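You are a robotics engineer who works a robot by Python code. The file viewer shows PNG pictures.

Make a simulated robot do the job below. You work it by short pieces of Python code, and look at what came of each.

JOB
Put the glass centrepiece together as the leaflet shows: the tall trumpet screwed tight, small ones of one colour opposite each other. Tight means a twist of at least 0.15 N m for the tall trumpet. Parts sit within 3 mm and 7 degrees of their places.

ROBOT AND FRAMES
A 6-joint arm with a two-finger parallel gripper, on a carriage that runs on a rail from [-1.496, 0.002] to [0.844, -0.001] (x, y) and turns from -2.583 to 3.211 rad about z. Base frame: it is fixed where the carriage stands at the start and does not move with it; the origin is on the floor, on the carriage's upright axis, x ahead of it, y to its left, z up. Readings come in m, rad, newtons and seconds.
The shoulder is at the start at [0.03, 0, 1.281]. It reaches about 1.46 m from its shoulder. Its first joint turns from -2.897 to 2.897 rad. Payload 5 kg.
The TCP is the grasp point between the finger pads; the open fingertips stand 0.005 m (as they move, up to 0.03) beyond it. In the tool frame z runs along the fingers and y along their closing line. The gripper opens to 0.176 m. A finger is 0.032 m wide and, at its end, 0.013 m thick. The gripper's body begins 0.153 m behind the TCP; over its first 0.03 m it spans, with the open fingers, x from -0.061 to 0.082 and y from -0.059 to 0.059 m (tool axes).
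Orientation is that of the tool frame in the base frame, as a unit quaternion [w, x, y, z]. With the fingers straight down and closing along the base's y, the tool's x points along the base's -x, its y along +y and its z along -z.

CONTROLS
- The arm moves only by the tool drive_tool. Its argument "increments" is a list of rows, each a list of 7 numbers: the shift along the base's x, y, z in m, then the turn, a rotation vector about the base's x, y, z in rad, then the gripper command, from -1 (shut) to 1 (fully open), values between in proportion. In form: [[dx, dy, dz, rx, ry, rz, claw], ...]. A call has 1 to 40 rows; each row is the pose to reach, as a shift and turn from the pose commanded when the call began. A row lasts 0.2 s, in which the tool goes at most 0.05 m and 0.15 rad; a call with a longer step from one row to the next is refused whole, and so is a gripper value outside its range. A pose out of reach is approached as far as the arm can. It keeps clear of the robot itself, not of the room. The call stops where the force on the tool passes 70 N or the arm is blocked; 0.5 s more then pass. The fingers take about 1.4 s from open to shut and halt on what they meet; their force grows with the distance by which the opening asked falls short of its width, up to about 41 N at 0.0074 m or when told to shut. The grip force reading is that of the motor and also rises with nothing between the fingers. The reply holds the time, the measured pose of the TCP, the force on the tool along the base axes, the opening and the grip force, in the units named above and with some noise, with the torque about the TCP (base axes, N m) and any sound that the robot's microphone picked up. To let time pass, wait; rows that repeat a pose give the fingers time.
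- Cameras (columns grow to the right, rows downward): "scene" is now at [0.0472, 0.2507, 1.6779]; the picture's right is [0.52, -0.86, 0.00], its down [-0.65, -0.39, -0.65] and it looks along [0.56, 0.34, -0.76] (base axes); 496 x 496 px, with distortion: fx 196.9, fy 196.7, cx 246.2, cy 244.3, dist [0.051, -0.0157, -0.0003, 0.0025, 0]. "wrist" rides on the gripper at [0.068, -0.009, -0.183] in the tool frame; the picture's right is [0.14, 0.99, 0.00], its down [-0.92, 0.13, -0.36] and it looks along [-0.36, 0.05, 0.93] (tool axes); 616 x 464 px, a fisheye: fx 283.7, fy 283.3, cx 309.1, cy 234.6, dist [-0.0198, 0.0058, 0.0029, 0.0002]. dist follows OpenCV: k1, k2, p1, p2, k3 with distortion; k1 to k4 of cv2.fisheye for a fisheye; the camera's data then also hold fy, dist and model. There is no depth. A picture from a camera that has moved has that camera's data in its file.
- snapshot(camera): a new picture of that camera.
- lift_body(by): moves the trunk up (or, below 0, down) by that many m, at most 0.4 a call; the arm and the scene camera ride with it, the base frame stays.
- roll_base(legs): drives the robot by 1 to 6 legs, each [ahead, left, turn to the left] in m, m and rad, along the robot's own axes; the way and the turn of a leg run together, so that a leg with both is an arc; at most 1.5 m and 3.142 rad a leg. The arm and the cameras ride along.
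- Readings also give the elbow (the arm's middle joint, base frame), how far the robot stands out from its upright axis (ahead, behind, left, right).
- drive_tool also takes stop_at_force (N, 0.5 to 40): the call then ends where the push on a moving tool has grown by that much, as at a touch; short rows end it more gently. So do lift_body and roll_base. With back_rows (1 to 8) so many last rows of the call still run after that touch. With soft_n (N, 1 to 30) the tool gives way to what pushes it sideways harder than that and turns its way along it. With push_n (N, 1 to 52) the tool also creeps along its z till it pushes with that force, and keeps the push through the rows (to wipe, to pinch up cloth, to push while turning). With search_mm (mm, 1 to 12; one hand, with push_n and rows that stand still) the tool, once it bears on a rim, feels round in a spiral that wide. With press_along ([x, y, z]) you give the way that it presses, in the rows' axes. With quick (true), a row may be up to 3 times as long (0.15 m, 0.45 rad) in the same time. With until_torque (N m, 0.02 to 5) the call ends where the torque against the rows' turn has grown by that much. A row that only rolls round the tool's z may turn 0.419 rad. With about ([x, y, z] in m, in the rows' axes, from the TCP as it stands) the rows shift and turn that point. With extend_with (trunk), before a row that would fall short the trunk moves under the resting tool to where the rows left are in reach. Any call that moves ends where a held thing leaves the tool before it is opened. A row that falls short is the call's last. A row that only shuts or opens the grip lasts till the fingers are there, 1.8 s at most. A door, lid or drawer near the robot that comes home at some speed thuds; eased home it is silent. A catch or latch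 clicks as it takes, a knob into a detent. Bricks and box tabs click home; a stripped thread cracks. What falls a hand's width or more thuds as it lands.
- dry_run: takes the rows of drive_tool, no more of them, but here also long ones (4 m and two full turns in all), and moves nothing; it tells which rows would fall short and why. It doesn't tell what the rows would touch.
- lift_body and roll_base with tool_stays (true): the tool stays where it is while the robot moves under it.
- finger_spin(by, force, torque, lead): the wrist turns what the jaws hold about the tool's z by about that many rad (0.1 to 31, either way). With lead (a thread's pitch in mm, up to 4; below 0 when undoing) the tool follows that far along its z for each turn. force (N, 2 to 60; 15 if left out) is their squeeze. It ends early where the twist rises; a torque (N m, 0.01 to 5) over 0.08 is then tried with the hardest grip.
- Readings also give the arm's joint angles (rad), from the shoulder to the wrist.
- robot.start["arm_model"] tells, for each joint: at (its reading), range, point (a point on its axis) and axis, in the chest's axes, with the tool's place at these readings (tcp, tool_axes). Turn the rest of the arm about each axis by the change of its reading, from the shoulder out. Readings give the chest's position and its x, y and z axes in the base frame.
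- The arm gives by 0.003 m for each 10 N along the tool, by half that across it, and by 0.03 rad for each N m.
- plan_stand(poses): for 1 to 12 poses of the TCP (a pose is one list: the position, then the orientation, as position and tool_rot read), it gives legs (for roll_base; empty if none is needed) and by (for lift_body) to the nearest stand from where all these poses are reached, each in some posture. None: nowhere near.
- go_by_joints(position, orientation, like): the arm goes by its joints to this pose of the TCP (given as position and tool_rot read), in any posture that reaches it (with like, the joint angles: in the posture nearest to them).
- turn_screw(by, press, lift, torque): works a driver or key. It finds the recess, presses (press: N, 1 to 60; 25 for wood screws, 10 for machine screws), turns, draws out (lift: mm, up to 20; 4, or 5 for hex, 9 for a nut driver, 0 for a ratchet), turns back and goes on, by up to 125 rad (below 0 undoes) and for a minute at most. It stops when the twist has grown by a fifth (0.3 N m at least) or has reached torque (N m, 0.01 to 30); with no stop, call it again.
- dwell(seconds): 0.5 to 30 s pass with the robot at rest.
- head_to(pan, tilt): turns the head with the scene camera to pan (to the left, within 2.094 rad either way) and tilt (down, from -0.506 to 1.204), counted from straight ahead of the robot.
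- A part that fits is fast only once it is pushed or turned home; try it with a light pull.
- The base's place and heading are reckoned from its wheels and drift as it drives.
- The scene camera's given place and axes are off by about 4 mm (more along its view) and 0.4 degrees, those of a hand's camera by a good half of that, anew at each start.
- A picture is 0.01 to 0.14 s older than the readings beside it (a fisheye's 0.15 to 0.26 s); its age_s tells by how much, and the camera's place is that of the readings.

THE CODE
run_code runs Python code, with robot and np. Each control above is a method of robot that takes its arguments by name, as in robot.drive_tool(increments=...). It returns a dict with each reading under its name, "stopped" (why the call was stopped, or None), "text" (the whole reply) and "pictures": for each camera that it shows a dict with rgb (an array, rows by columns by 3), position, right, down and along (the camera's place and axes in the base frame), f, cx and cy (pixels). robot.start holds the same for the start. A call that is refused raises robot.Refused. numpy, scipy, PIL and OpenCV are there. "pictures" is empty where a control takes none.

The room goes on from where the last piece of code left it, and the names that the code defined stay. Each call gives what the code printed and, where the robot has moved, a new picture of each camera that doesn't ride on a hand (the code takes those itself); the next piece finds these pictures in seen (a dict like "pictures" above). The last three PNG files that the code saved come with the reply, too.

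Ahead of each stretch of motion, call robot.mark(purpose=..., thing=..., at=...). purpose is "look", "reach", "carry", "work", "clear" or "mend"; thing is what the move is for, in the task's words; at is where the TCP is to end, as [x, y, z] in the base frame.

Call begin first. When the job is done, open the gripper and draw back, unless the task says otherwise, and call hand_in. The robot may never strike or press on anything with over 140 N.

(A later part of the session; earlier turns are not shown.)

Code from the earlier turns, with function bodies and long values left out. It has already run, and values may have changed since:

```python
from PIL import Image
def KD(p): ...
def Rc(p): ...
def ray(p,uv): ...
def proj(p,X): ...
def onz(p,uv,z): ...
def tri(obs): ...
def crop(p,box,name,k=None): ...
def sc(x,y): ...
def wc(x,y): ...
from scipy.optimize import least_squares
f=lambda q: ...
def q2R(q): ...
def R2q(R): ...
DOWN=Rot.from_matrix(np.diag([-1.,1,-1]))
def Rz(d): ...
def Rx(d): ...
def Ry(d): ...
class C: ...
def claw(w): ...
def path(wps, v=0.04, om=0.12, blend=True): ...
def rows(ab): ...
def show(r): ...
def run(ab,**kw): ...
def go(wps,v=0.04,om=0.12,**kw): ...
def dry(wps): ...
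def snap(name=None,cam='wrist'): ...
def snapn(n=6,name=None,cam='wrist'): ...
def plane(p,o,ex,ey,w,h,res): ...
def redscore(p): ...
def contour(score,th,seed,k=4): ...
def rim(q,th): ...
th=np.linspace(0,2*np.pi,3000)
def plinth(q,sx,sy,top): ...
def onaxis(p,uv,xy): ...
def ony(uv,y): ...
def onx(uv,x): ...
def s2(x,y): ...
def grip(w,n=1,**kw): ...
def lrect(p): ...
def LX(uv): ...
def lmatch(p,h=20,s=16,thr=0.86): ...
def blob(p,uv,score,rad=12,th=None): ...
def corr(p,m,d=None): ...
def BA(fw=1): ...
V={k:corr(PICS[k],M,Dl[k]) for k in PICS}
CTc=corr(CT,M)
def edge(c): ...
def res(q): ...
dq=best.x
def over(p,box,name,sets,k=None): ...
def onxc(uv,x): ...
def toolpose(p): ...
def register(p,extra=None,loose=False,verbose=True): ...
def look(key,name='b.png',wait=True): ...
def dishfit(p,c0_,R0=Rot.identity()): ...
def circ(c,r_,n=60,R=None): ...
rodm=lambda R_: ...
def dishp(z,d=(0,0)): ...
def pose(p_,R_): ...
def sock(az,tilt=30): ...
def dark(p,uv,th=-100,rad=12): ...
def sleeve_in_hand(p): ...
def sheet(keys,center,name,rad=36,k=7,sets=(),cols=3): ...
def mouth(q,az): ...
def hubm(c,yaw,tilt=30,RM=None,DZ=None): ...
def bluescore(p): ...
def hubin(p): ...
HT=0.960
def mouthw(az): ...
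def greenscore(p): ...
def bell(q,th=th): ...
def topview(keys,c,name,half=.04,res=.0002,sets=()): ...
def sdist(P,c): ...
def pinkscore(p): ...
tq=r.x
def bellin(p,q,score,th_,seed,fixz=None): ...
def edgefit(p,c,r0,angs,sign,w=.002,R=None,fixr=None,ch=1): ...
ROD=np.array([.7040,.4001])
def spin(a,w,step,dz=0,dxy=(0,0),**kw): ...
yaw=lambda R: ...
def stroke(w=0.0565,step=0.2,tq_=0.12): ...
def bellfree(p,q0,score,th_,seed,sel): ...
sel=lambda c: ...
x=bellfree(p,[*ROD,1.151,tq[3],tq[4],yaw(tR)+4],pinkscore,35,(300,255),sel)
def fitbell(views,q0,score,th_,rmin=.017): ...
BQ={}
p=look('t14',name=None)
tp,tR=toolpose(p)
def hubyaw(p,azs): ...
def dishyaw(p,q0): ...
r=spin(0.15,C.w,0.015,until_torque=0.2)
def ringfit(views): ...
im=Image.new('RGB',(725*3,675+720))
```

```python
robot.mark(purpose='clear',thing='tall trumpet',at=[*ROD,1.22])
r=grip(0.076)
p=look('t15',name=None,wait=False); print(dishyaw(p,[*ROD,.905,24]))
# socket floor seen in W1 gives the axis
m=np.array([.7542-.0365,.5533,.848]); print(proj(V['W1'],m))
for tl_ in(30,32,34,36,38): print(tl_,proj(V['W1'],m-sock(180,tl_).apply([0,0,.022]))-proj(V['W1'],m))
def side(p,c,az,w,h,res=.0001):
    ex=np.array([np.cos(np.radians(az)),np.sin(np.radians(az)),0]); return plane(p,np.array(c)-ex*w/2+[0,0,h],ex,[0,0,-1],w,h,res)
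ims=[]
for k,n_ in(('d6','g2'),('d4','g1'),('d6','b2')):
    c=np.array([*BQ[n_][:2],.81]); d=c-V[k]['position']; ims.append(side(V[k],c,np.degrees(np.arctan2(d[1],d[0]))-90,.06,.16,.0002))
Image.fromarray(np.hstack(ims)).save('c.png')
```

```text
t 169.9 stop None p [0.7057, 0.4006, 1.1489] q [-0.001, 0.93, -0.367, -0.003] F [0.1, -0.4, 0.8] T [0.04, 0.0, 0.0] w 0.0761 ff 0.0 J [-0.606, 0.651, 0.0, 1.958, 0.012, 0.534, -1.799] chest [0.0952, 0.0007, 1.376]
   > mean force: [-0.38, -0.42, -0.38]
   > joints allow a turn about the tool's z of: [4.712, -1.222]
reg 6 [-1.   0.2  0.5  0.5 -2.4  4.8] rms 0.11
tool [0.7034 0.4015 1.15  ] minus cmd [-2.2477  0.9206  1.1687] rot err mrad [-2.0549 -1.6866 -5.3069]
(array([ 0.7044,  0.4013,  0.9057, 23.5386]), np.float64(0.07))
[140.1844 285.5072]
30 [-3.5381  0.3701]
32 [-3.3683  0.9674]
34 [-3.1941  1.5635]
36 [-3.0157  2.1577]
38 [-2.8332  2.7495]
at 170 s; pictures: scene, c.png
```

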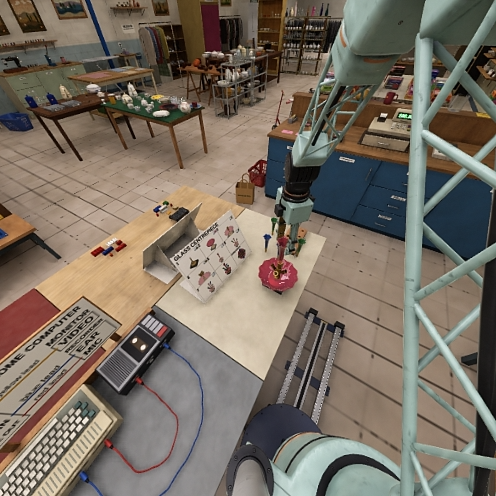

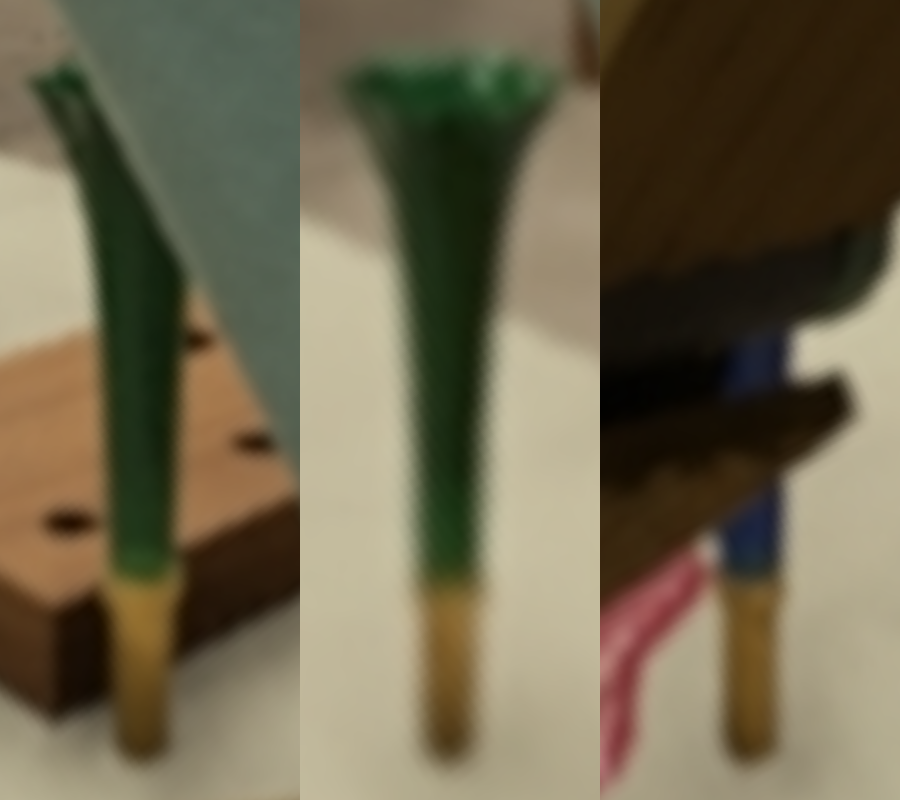

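```python
ROD=np.array([.7042,.4005]); TILT=35; HY=-0.5
def mouthw(az): return np.array([ROD[0]+.0365*np.cos(np.radians(az+HY)),ROD[1]+.0365*np.sin(np.radians(az+HY)),HT-.0075])
C.p=C.p+[-.001,0,0]
def pickpose(n): q=BQ[n]; return np.array([q[0],q[1],0.956])
Rg=Rz(26.3)*DOWN; g=pickpose('g2')
wp=[((*ROD,1.225),None,0.076),((0.80,0.39,1.225),Rz(105)*DOWN,0.066),(g+[0,0,.09],Rg,0.064),(g+[0,0,.05],Rg,0.064)]
robot.mark(purpose='reach',thing='first green trumpet',at=g.tolist())
ab=path(wp,v=0.035,om=0.14)[:-2]
def slowto(ab,g,R_,w,v=.012):
    p0=ab[-1][0]; n=int(np.ceil(np.linalg.norm(g-p0)/v))+1; s=np.sin(np.linspace(0,np.pi/2,n+2))[1:]
    return ab+[(p0+(g-p0)*t,R_,w) for t in s]
r=run(slowto(ab,g,Rg,0.064))
p=look('g2a')
selb=lambda c:c[:,1]>205
x=bellfree(p,BQ['g2'],greenscore,8,(300,245),selb)
over(p,(255,160,365,280),'a.png',[(bell([*x[:3],*BQ['g2'][3:5],x[3]],th[::20]),'cyan'),(circ([*x[:2],.82],.0055),'lime')])
```

```text
t 175.7 stop None p [0.9351, 0.3651, 0.9565] q [-0.002, -0.222, 0.975, 0.001] F [0.2, 0.1, -0.2] T [0.03, 0.0, -0.04] w 0.0631 ff 0.1 J [-0.429, 1.061, 0.0, 1.482, 0.003, 0.604, -0.028] chest [0.0951, 0.0006, 1.376]
   > joints allow a turn about the tool's z of: [2.967, -2.967]
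t 176.2 stop None p [0.9351, 0.3651, 0.956] q [-0.002, -0.222, 0.975, 0.001] F [-0.1, 1.1, -0.2] T [0.02, 0.04, 0.03] w 0.0631 ff 0.1 J [-0.429, 1.061, 0.0, 1.482, 0.003, 0.604, -0.028] chest [0.0952, 0.0007, 1.376]
   > mean force: [0.17, 0.2, -0.19]
reg 3 [-1.1  0.   0.6  0.8  1.3  1.4] rms 0.14
tool [0.9346 0.3661 0.9576] minus cmd [ 0.7671 -0.7775  1.56  ] rot err mrad [  2.0351   5.1039 -10.721 ]
bell [ 0.9339  0.3671  0.9504 26.3079] in tool [0.0001 0.0012 0.0071] med 0.19 562
at 176 s; pictures: scene, b.png, a.png
```

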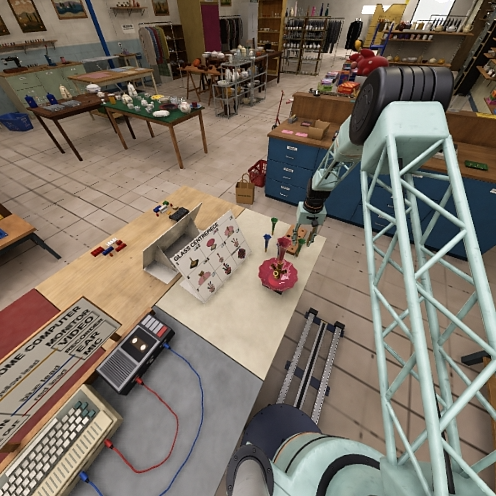

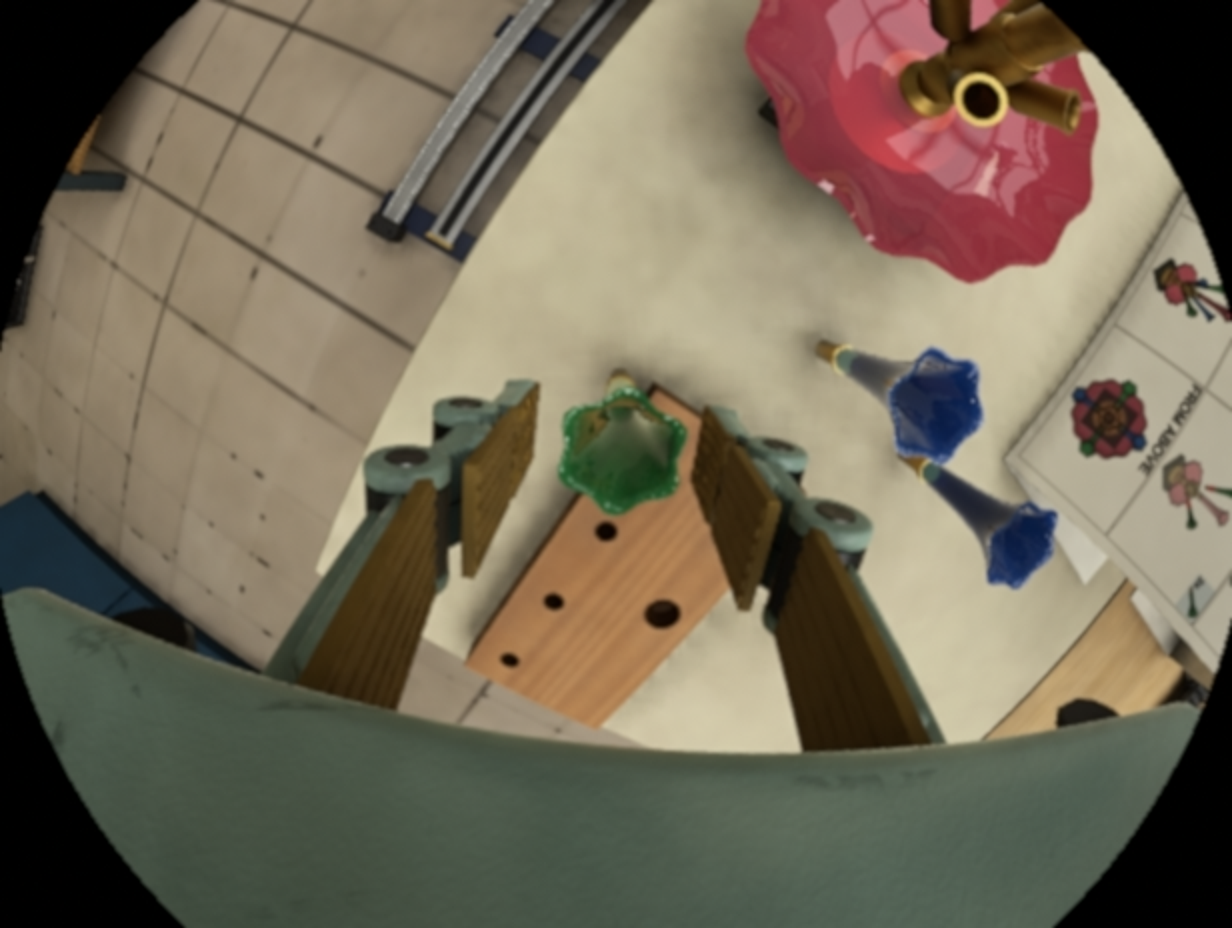

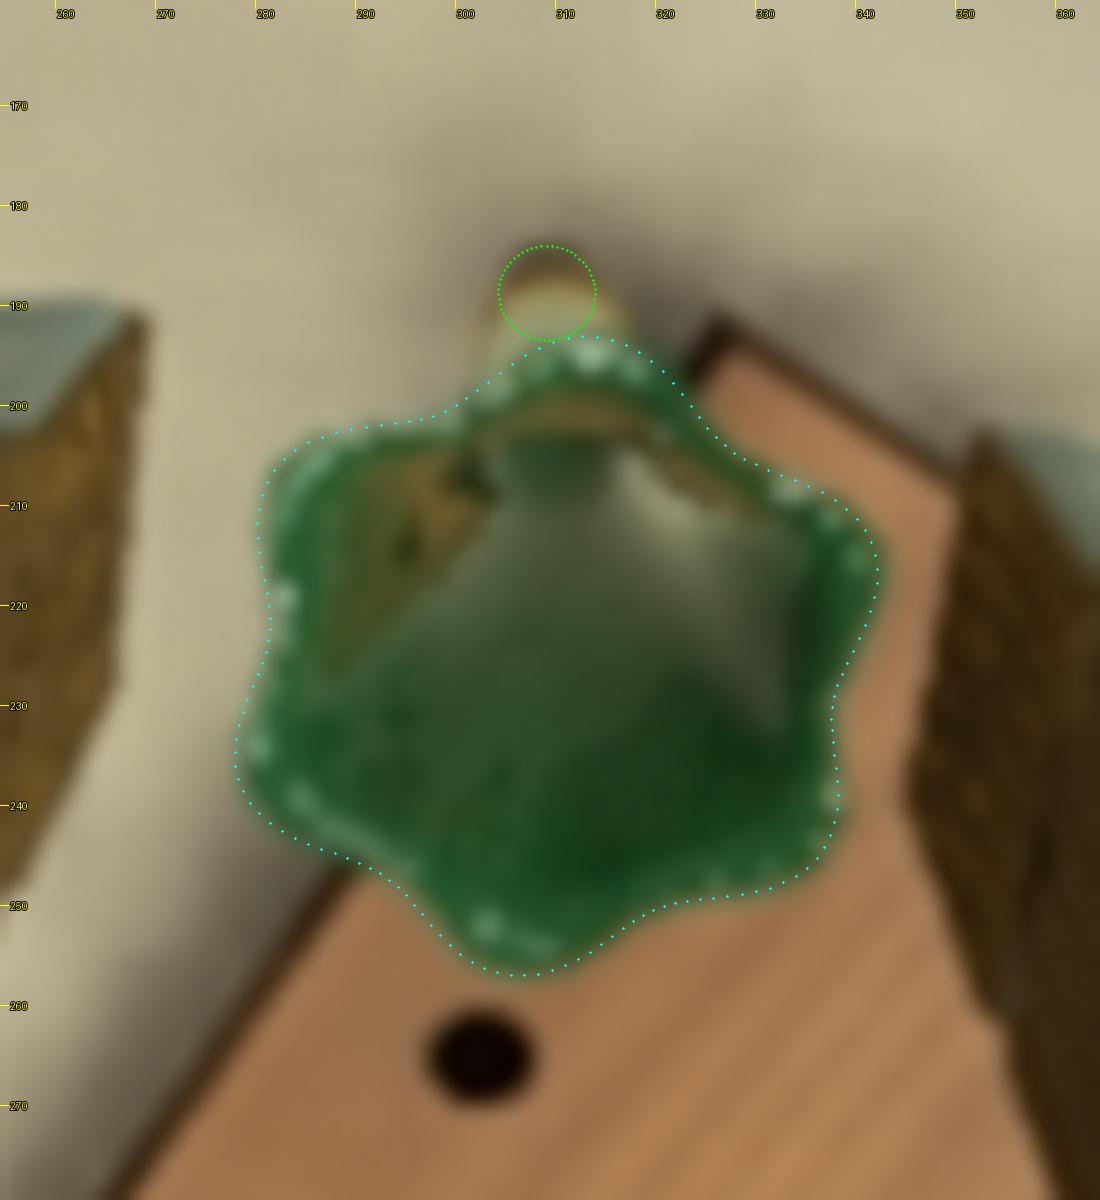

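```python
def closeon(dy,dx=0,w=0.039):
    pp=C.p+C.R.apply([dx,dy,0]); return run([(pp,C.R,0.056),(pp,C.R,0.050),(pp,C.R,0.045),(pp,C.R,w)])
r=closeon(.001)
p=look('g2b',wait=False,name=None)
x=bellfree(p,BQ['g2'],greenscore,8,(300,245),selb); tp,tR=toolpose(p); LT=tp[2]-.820; print(LT)
over(p,(255,160,365,280),'a.png',[(bell([*x[:3],*BQ['g2'][3:5],x[3]],th[::20]),'cyan'),(circ(tp+tR.apply([0,0,LT]),.0055),'lime')])
```

```text
t 178.1 stop None p [0.9339, 0.3691, 0.9568] q [-0.002, -0.222, 0.975, 0.001] F [0.0, 0.3, 0.8] T [-0.01, 0.01, 0.01] w 0.0428 ff 11.8 J [-0.431, 1.061, 0.0, 1.482, 0.002, 0.602, -0.024] chest [0.0952, 0.0007, 1.376]
   > mean force: [-0.08, -0.16, 1.31]
   > joints allow a turn about the tool's z of: [2.967, -2.967]
reg 3 [-0.9  0.6  0.7  2.   1.4  1.2] rms 0.07
tool [0.9342 0.3669 0.9576] minus cmd [ 0.8267 -0.8358  1.6099] rot err mrad [  1.8447   5.0381 -10.4693]
bell [ 0.933   0.3662  0.9534 26.5186] in tool [ 0.0014 -0.0001  0.0042] med 0.26 571
0.13760986237648642
at 178 s; pictures: scene, a.png
```

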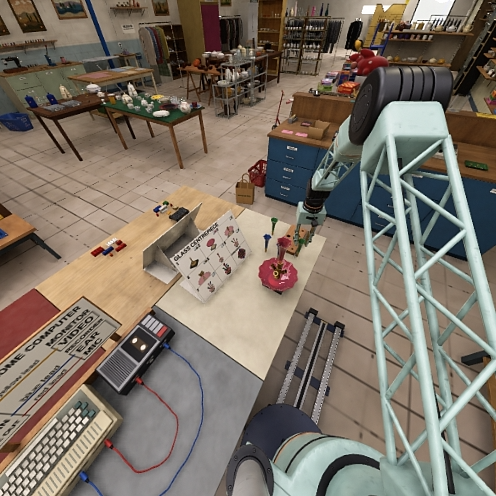

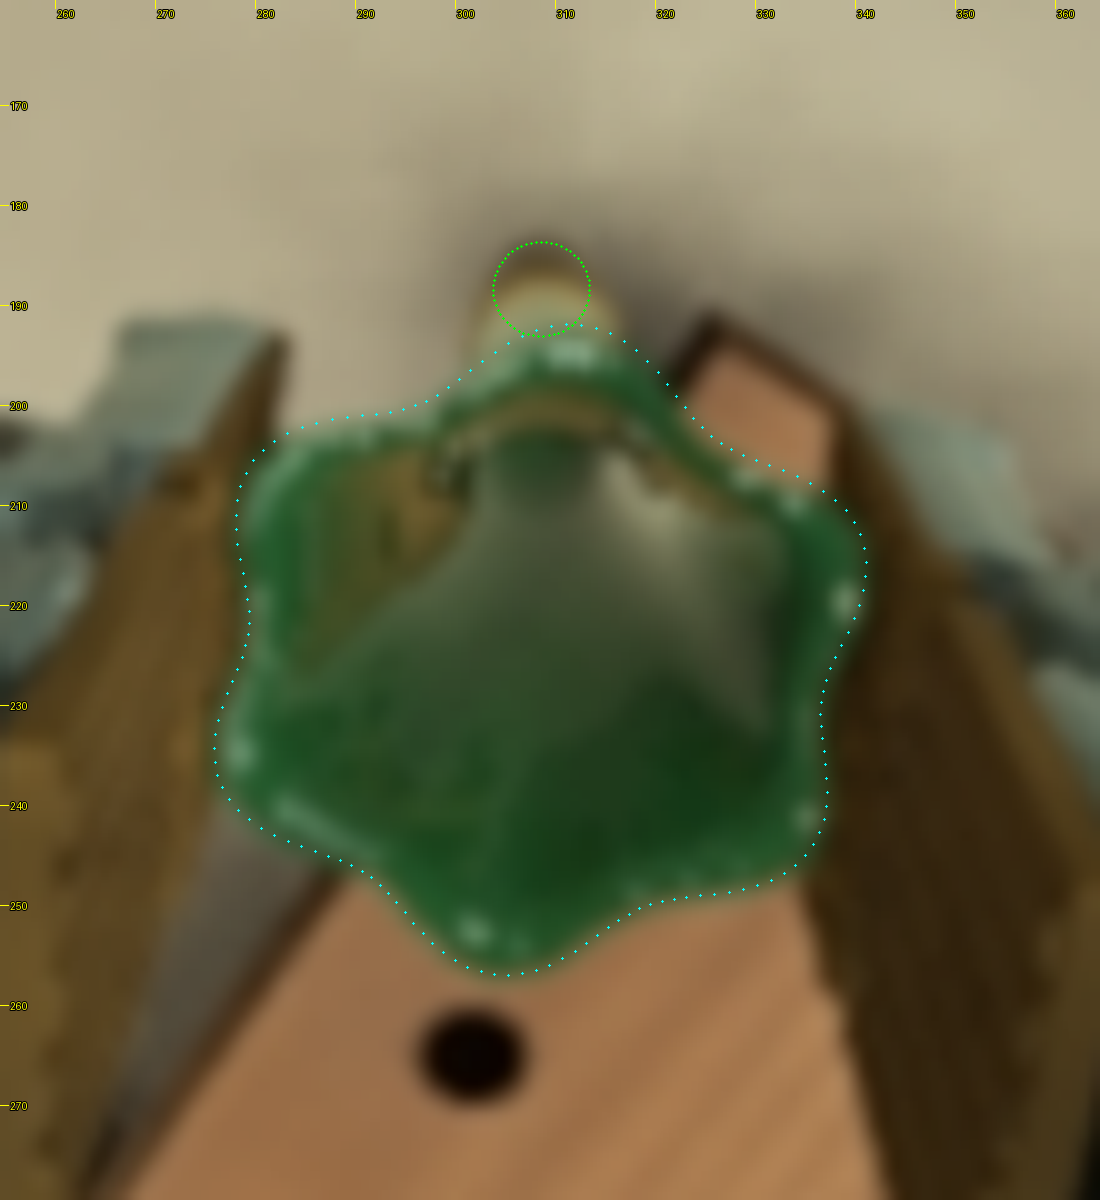

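```python
def sockpose(az,psi,s):
    S=sock(az+HY,TILT); return mouthw(az)+S.apply([0,0,LT+s]),S*Rz(psi+HY)*DOWN
r=grip(0.036)
az,psi=270,0
robot.mark(purpose='carry',thing='first green trumpet',at=sockpose(az,psi,-.026)[0].tolist())
wp=[(g+[0,0,.10],Rg,None),((0.83,0.30,1.11),Rx(18)*Rz(13)*DOWN,None),(*sockpose(az,psi,.04),None),(*sockpose(az,psi,.008),None)]
dry(wp)
r=go(wp,v=0.025)
def tipcheck(key,az):
    p=look(key); tp,tR=toolpose(p); c=tp+tR.apply([0,0,LT]); S=sock(az+HY,TILT)
    print('mouth in tool',(tR.inv().apply(mouthw(az)-c)*1e3).round(1))
    over(p,(270,150,350,230),'a.png',[(circ(c,.0055,R=tR),'lime'),(circ(mouthw(az),.0105,R=S),'cyan'),(circ(tp+tR.apply([0,0,LT-.034]),.0075,R=tR),'yellow')]); return p,tp,tR
p,tp,tR=tipcheck('g2c',az)
```

```text
t 178.7 stop None p [0.9339, 0.3691, 0.9568] q [-0.002, -0.222, 0.975, 0.001] F [0.6, 0.3, 2.4] T [-0.02, 0.01, -0.03] w 0.0427 ff 26.7 J [-0.431, 1.061, 0.0, 1.482, 0.002, 0.602, -0.024] chest [0.0951, 0.0006, 1.376]
   > mean force: [0.03, 0.0, 1.92]
   > joints allow a turn about the tool's z of: [2.967, -2.967]
every row is in reach
t 182.8 stop None p [0.703, 0.2826, 1.0717] q [-0.003, 0.011, 0.953, 0.302] F [0.5, 0.6, -0.2] T [-0.01, -0.06, -0.03] w 0.0427 ff 26.3 J [-0.161, 0.78, 0.0, 2.251, 1.571, 0.604, -1.356] chest [0.0952, 0.0007, 1.376]
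   > joints allow a turn about the tool's z of: [4.363, -1.571]
t 183.3 stop None p [0.703, 0.2823, 1.0719] q [-0.002, 0.012, 0.953, 0.302] F [0.1, 0.8, -0.5] T [-0.04, -0.01, 0.03] w 0.0427 ff 26.5 J [-0.161, 0.778, 0.0, 2.251, 1.574, 0.604, -1.358] chest [0.0952, 0.0007, 1.376]
   > mean force: [0.49, 0.54, -0.58]
reg 21 [-0.4 -0.1 -0.  -0.1 -0.1  1.2] rms 0.06
tool [0.703  0.2822 1.0712] minus cmd [-0.1283  1.7199 -0.5803] rot err mrad [  2.1821  10.007  -12.8843]
mouth in tool [-0.3 -1.4  6.5]
at 183 s; pictures: scene, b.png, a.png
```

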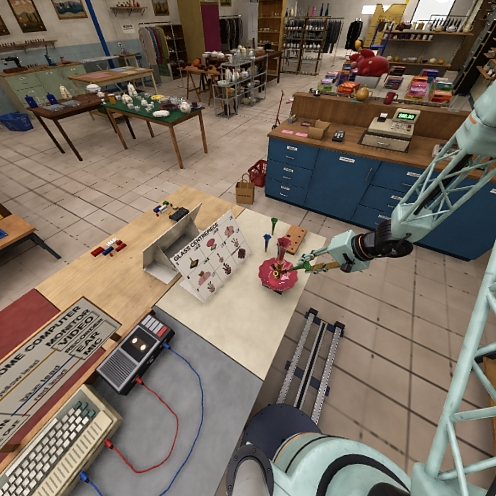

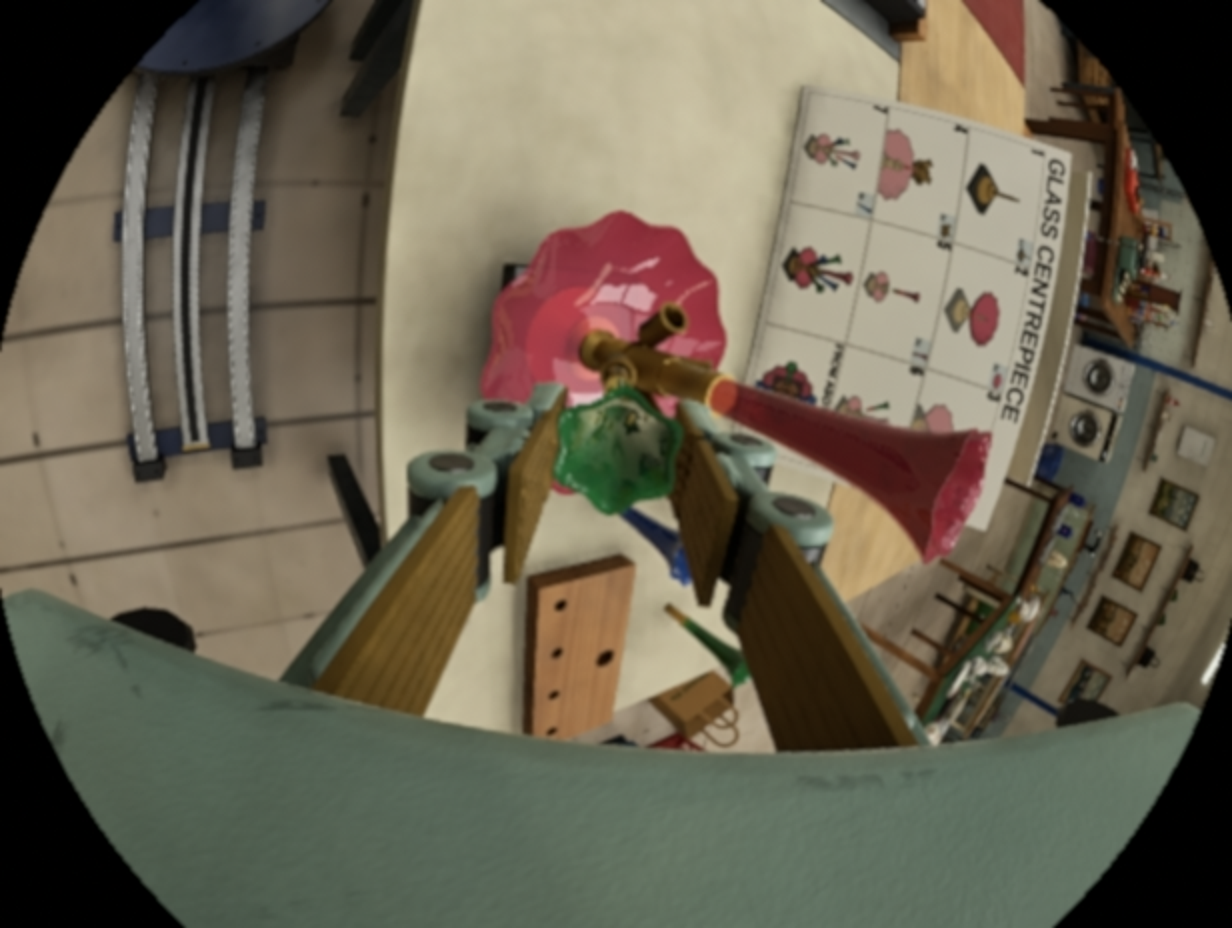

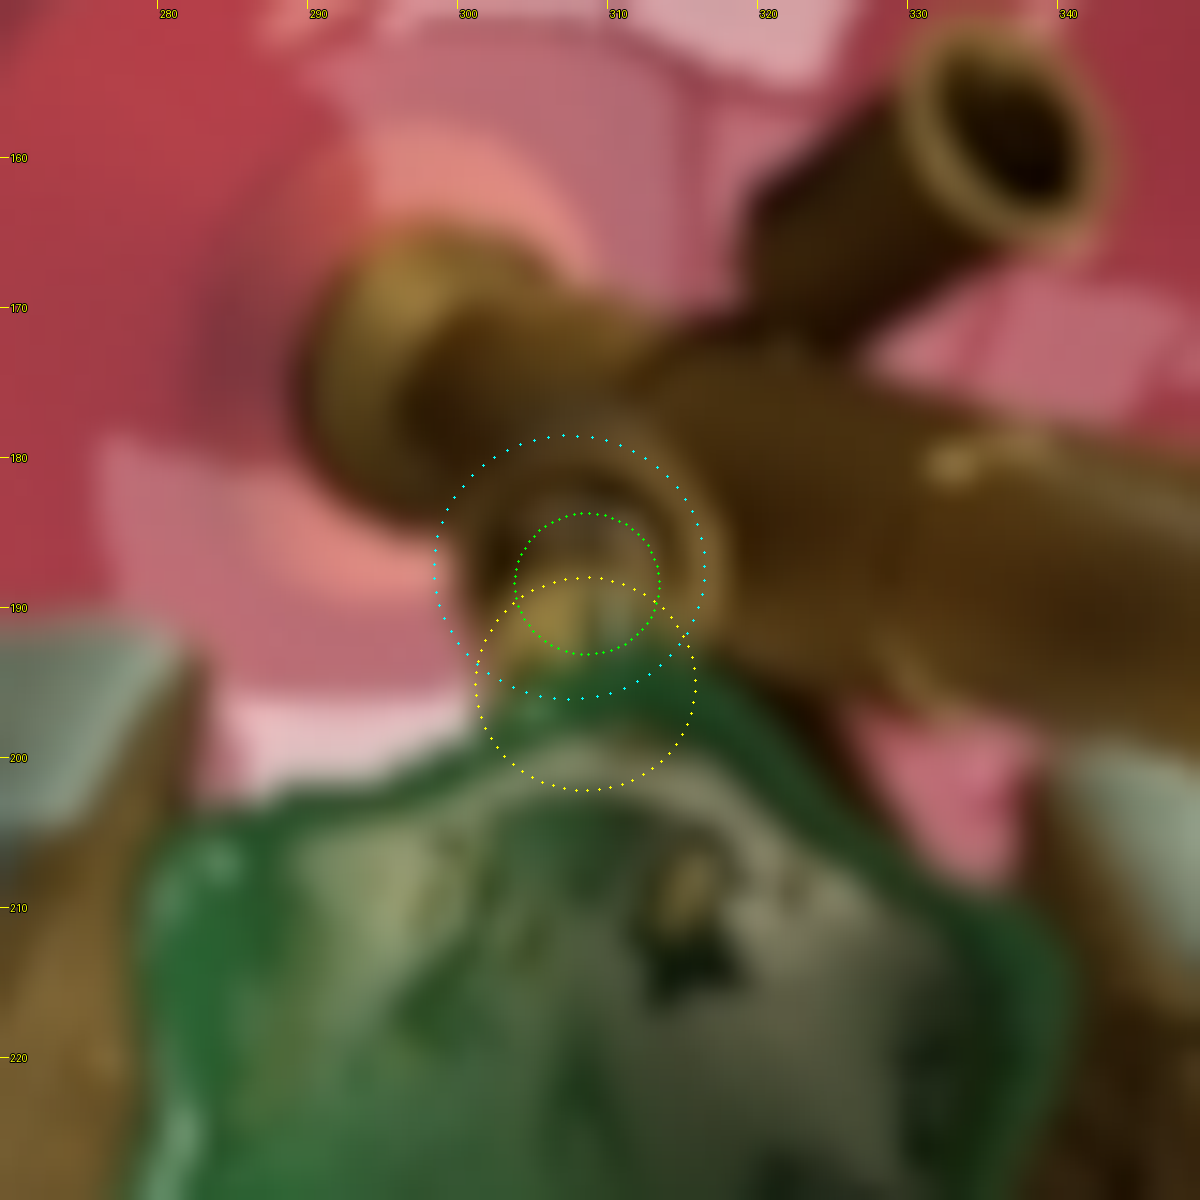

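```python
print(proj(p,mouthw(180)),'seen',(336.7,159),onaxis(p,(336.7,159),mouthw(180)))
def insert(az,dxy=(0,0),depth=.042,f=4):
    ax=sock(az+HY,TILT).apply([0,0,-1]); p0=C.p+C.R.apply([dxy[0],dxy[1],0]); R0=C.R; m0=np.array(C.last['position'])
    r=go([(p0+.003*ax,None,None),(p0+depth*ax,None,None)],v=0.003,stop_at_force=f)
    s=(np.array(r['position'])-m0)@ax; print('went',s)
    if r['stopped']: C.p=p0+s*ax; C.R=R0
    return r
r=insert(az,(-.0005,0))
p,tp,tR=tipcheck('g2d',az)
```

```text
[335.679  158.2299] seen (336.7, 159) [0.6683 0.4007 0.9547]
t 186.8 stop stopped in row 15: the force on the tool changed by as much as was asked; the commanded pose now lies on the row's line, as far along as the tool got p [0.7043, 0.3005, 1.0443] q [-0.001, 0.012, 0.954, 0.301] F [-0.2, -1.0, 1.2] T [-0.06, 0.01, -0.01] w 0.0427 ff 26.3 J [-0.192, 0.826, 0.0, 2.238, 1.653, 0.6, -1.417] chest [0.0952, 0.0007, 1.3759]
   > joints allow a turn about the tool's z of: [4.363, -1.571]
   > stopped in row 15: the force on the tool changed by as much as was asked; the commanded pose now lies on the row's line, as far along as the tool got
went 0.03305379701103446
t 187.3 stop None p [0.7043, 0.3004, 1.0443] q [-0.002, 0.012, 0.953, 0.302] F [0.0, -0.6, 0.2] T [-0.04, 0.05, 0.01] w 0.0427 ff 26.8 J [-0.192, 0.826, 0.0, 2.238, 1.651, 0.602, -1.417] chest [0.0952, 0.0007, 1.376]
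   > mean force: [-0.18, -0.46, 0.23]
reg 21 [-0.3 -0.4 -0.2 -0.8 -0.1  0.8] rms 0.07
tool [0.7038 0.3005 1.0447] minus cmd [-0.0377  1.0368 -0.0428] rot err mrad [  3.1083   9.4272 -13.671 ]
mouth in tool [  0.4  -1.2 -25.7]
at 187 s; pictures: scene, b.png, a.png
```

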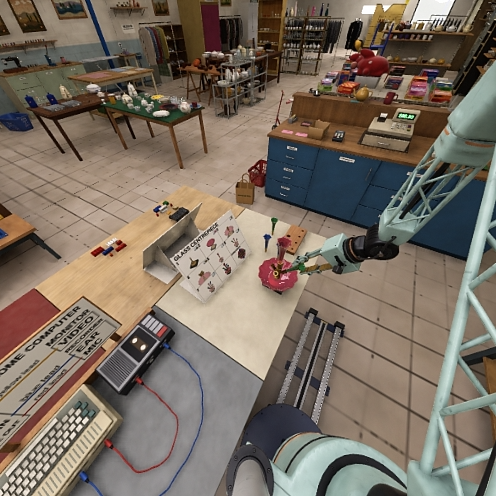

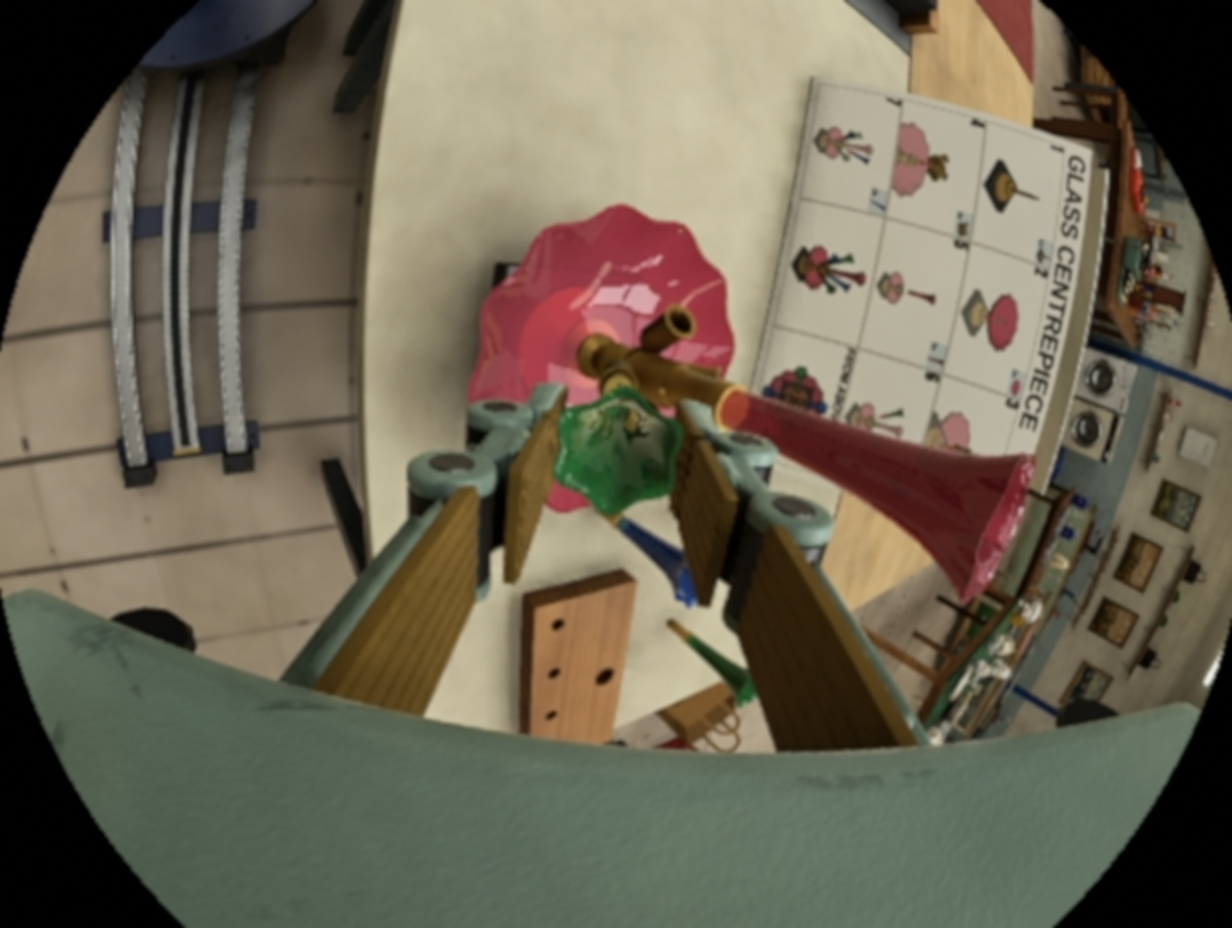

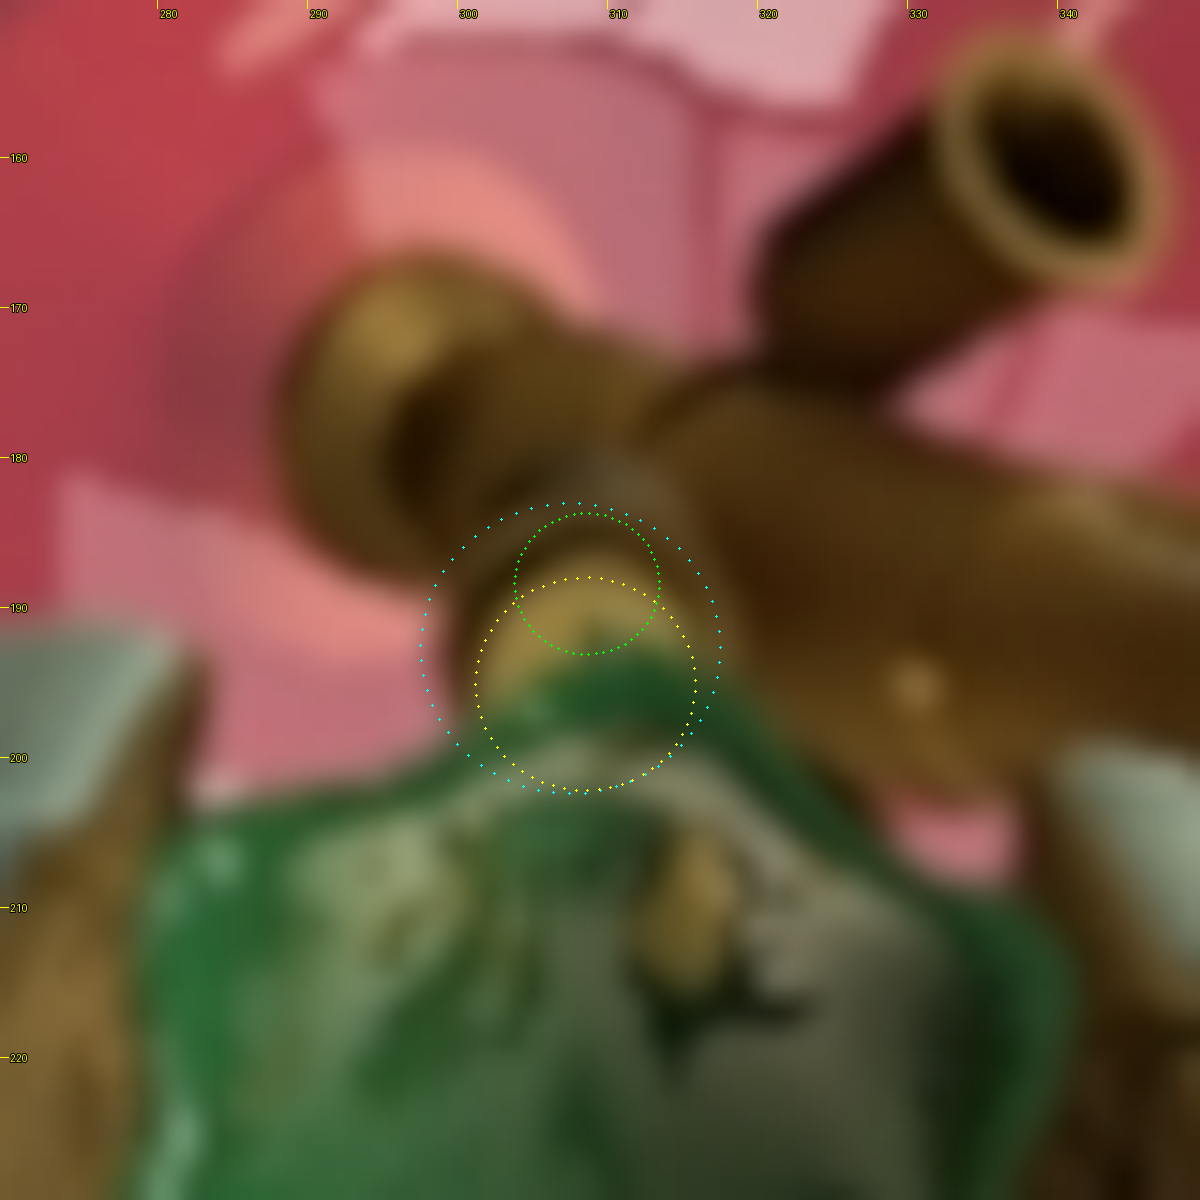

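```python
robot.mark(purpose='work',thing='first green trumpet',at=C.p.tolist())
ax=sock(az+HY,TILT).apply([0,0,-1]); m0=np.array(C.last['position']); p0=C.p.copy()
r=run([(p0+.0015*ax,C.R,C.w),(p0+.003*ax,C.R,C.w)]); print('sank',(np.array(r['position'])-m0)@ax,'push',-np.dot(r['force'],ax))
```

```text
t 188.1 stop None p [0.7052, 0.299, 1.0452] q [-0.001, 0.011, 0.953, 0.302] F [-0.8, -4.9, 6.8] T [0.05, 0.0, 0.05] w 0.0427 ff 26.7 J [-0.19, 0.827, 0.0, 2.236, 1.653, 0.604, -1.419] chest [0.095, 0.0002, 1.376]
   > joints allow a turn about the tool's z of: [4.363, -1.571]
sank -0.0015357084730854961 push 8.384655691229067
at 188 s; pictures: scene
```

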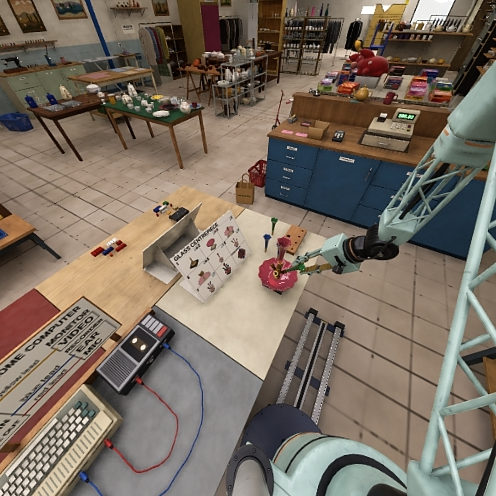

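```python
def release(az,p0,thing):
    ax=sock(az+HY,TILT).apply([0,0,-1])
    robot.mark(purpose='clear',thing=thing,at=(p0-.06*ax).tolist())
    return run([(p0,C.R,C.w),(p0,C.R,0.047),(p0,C.R,0.064)])
r=release(az,p0,'first green trumpet')
def bellcheck(key,score,th_=8):
    p=look(key,wait=False,name=None); tp,tR=toolpose(p); ct=dict(CTc); ct['rgb']=p['rgb']
    c=contour(score(p),th_,(305,245)); c=c[c[:,1]>203]
    r=min((least_squares(lambda x:sdist(proj(ct,bell([x[0],x[1],x[2],.0218,.002,x[3]])),c),[0,0,.005,t0],loss='cauchy',f_scale=.5,x_scale=[.001,.001,.001,1]) for t0 in(0,-10,10)),key=lambda r:r.cost)
    X=tp+tR.apply(r.x[:3]); d=X[:2]-ROD; print('bell in tool',r.x,'world',X,'radius',np.linalg.norm(d),'az',np.degrees(np.arctan2(d[1],d[0])),'med',np.median(abs(r.fun)).round(2))
    over(ct,(250,150,370,280),'a.png',[(bell([*r.x[:3],.0218,.002,r.x[3]],th[::20]),'cyan')]); return X
bellcheck('g2e',greenscore)
```

```text
t 189.1 stop None p [0.7053, 0.2992, 1.0448] q [-0.002, 0.012, 0.953, 0.302] F [0.3, 0.0, 0.3] T [0.03, -0.01, 0.01] w 0.0641 ff 0.0 J [-0.192, 0.827, 0.0, 2.238, 1.653, 0.602, -1.417] chest [0.0953, 0.0007, 1.376]
   > mean force: [0.09, -0.11, 0.21]
   > joints allow a turn about the tool's z of: [4.363, -1.571]
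reg 21 [-0.2  0.7  0.7  1.5 -1.5  0.4] rms 0.06
tool [0.705  0.3003 1.0441] minus cmd [ 1.1755  0.8169 -0.5995] rot err mrad [  3.675    9.1002 -12.6593]
bell in tool [-0.     -0.0055  0.0069  2.0092] world [0.7049 0.2998 1.0353] radius 0.1007508518974805 az -89.57518572761889 med 0.53
at 189 s; pictures: scene, a.png
```

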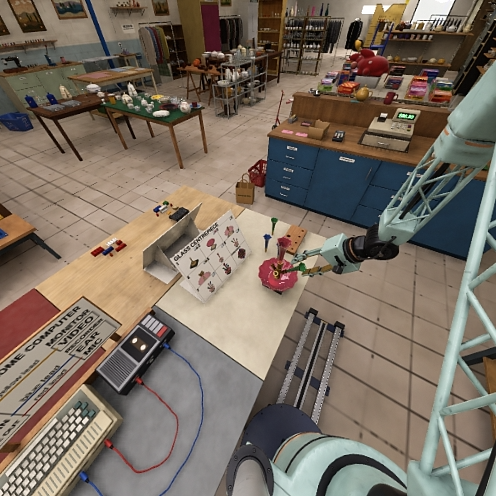

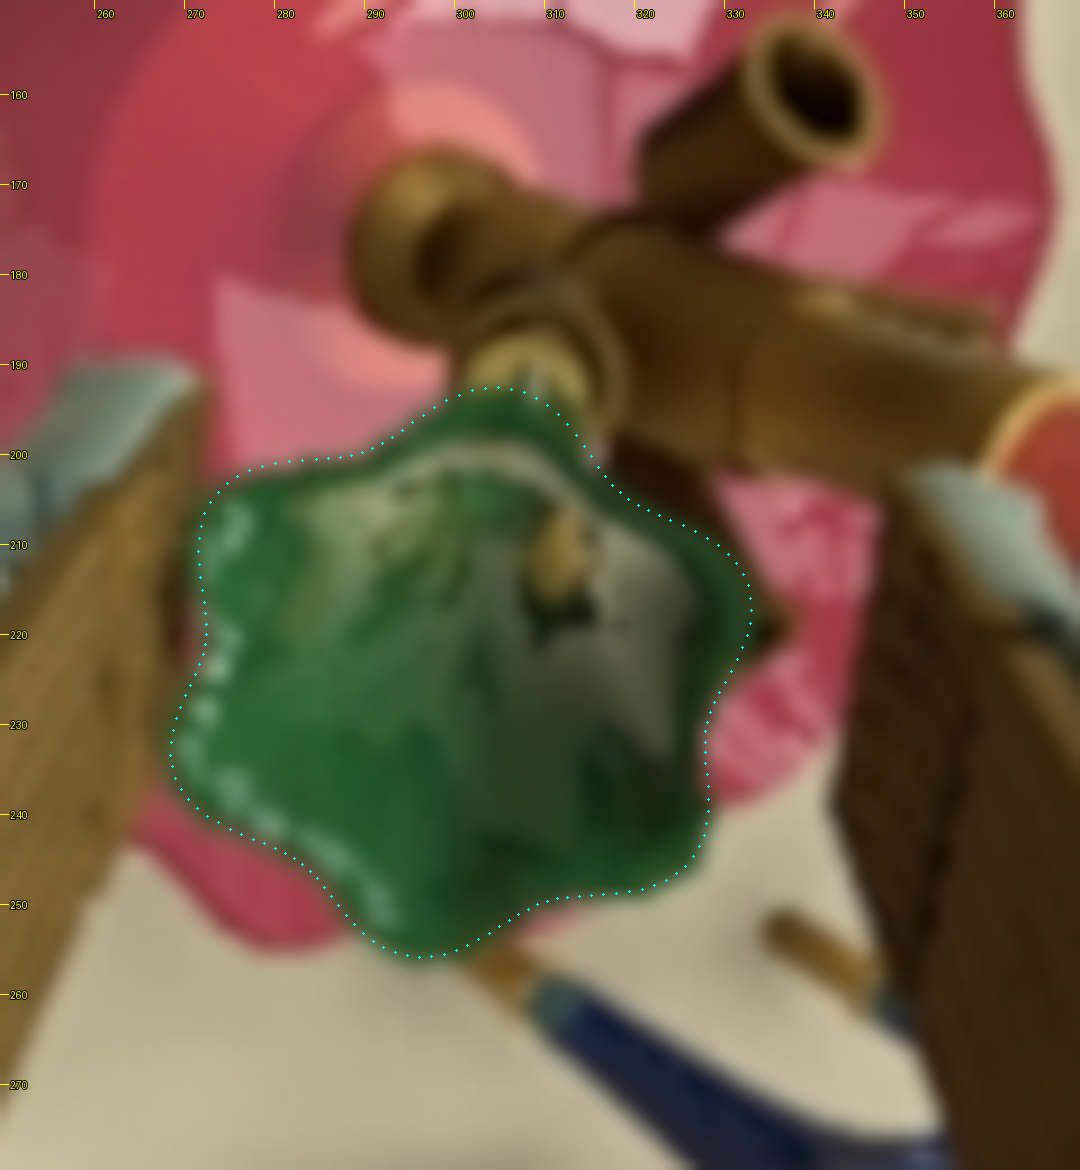

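```python
HT=0.9613
def away(az,s=.06): S=sock(az+HY,TILT); return C.p+S.apply([0,0,s])+S.apply([np.cos(np.radians(az))*.004,np.sin(np.radians(az))*.004,0])
Rg=Rz(27.9)*DOWN; g=pickpose('g1')
wp=[(away(az),None,0.064),((0.86,0.32,1.11),Rx(15)*Rz(14)*DOWN,0.064),(g+[0,0,.10],Rg,0.064),(g+[0,0,.05],Rg,0.064)]
robot.mark(purpose='reach',thing='second green trumpet',at=g.tolist())
r=run(slowto(path(wp,v=0.035,om=0.14)[:-2],g,Rg,0.064))
p=look('g1a')
x=bellfree(p,BQ['g1'],greenscore,8,(300,245),selb)
over(p,(255,160,365,280),'a.png',[(bell([*x[:3],*BQ['g1'][3:5],x[3]],th[::20]),'cyan'),(circ([*x[:2],.82],.0055),'lime')])
```

```text
t 194.6 stop None p [1.0179, 0.5755, 0.9551] q [-0.001, -0.236, 0.972, -0.001] F [0.8, -0.2, -0.7] T [0.0, 0.03, 0.0] w 0.0641 ff 0.2 J [-0.578, 1.314, 0.0, 0.808, 0.0, 1.019, 0.098] chest [0.0953, 0.0007, 1.376]
   > joints allow a turn about the tool's z of: [2.793, -2.967]
t 195.1 stop None p [1.0186, 0.5764, 0.9565] q [-0.001, -0.236, 0.972, -0.001] F [0.3, -0.5, 0.1] T [-0.01, -0.01, 0.0] w 0.0641 ff 0.1 J [-0.578, 1.312, 0.0, 0.81, 0.0, 1.018, 0.098] chest [0.0952, 0.0007, 1.376]
   > mean force: [-0.36, 0.41, 0.15]
no registration
tool [1.0179 0.5761 0.9559] minus cmd [-0.1135  2.3231 -0.086 ] rot err mrad [  1.6813  -0.8437 -11.7271]
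bell [ 1.0176  0.5735  0.9549 27.7748] in tool [ 0.0015 -0.0022  0.001 ] med 0.21 570
at 195 s; pictures: scene, b.png, a.png
```

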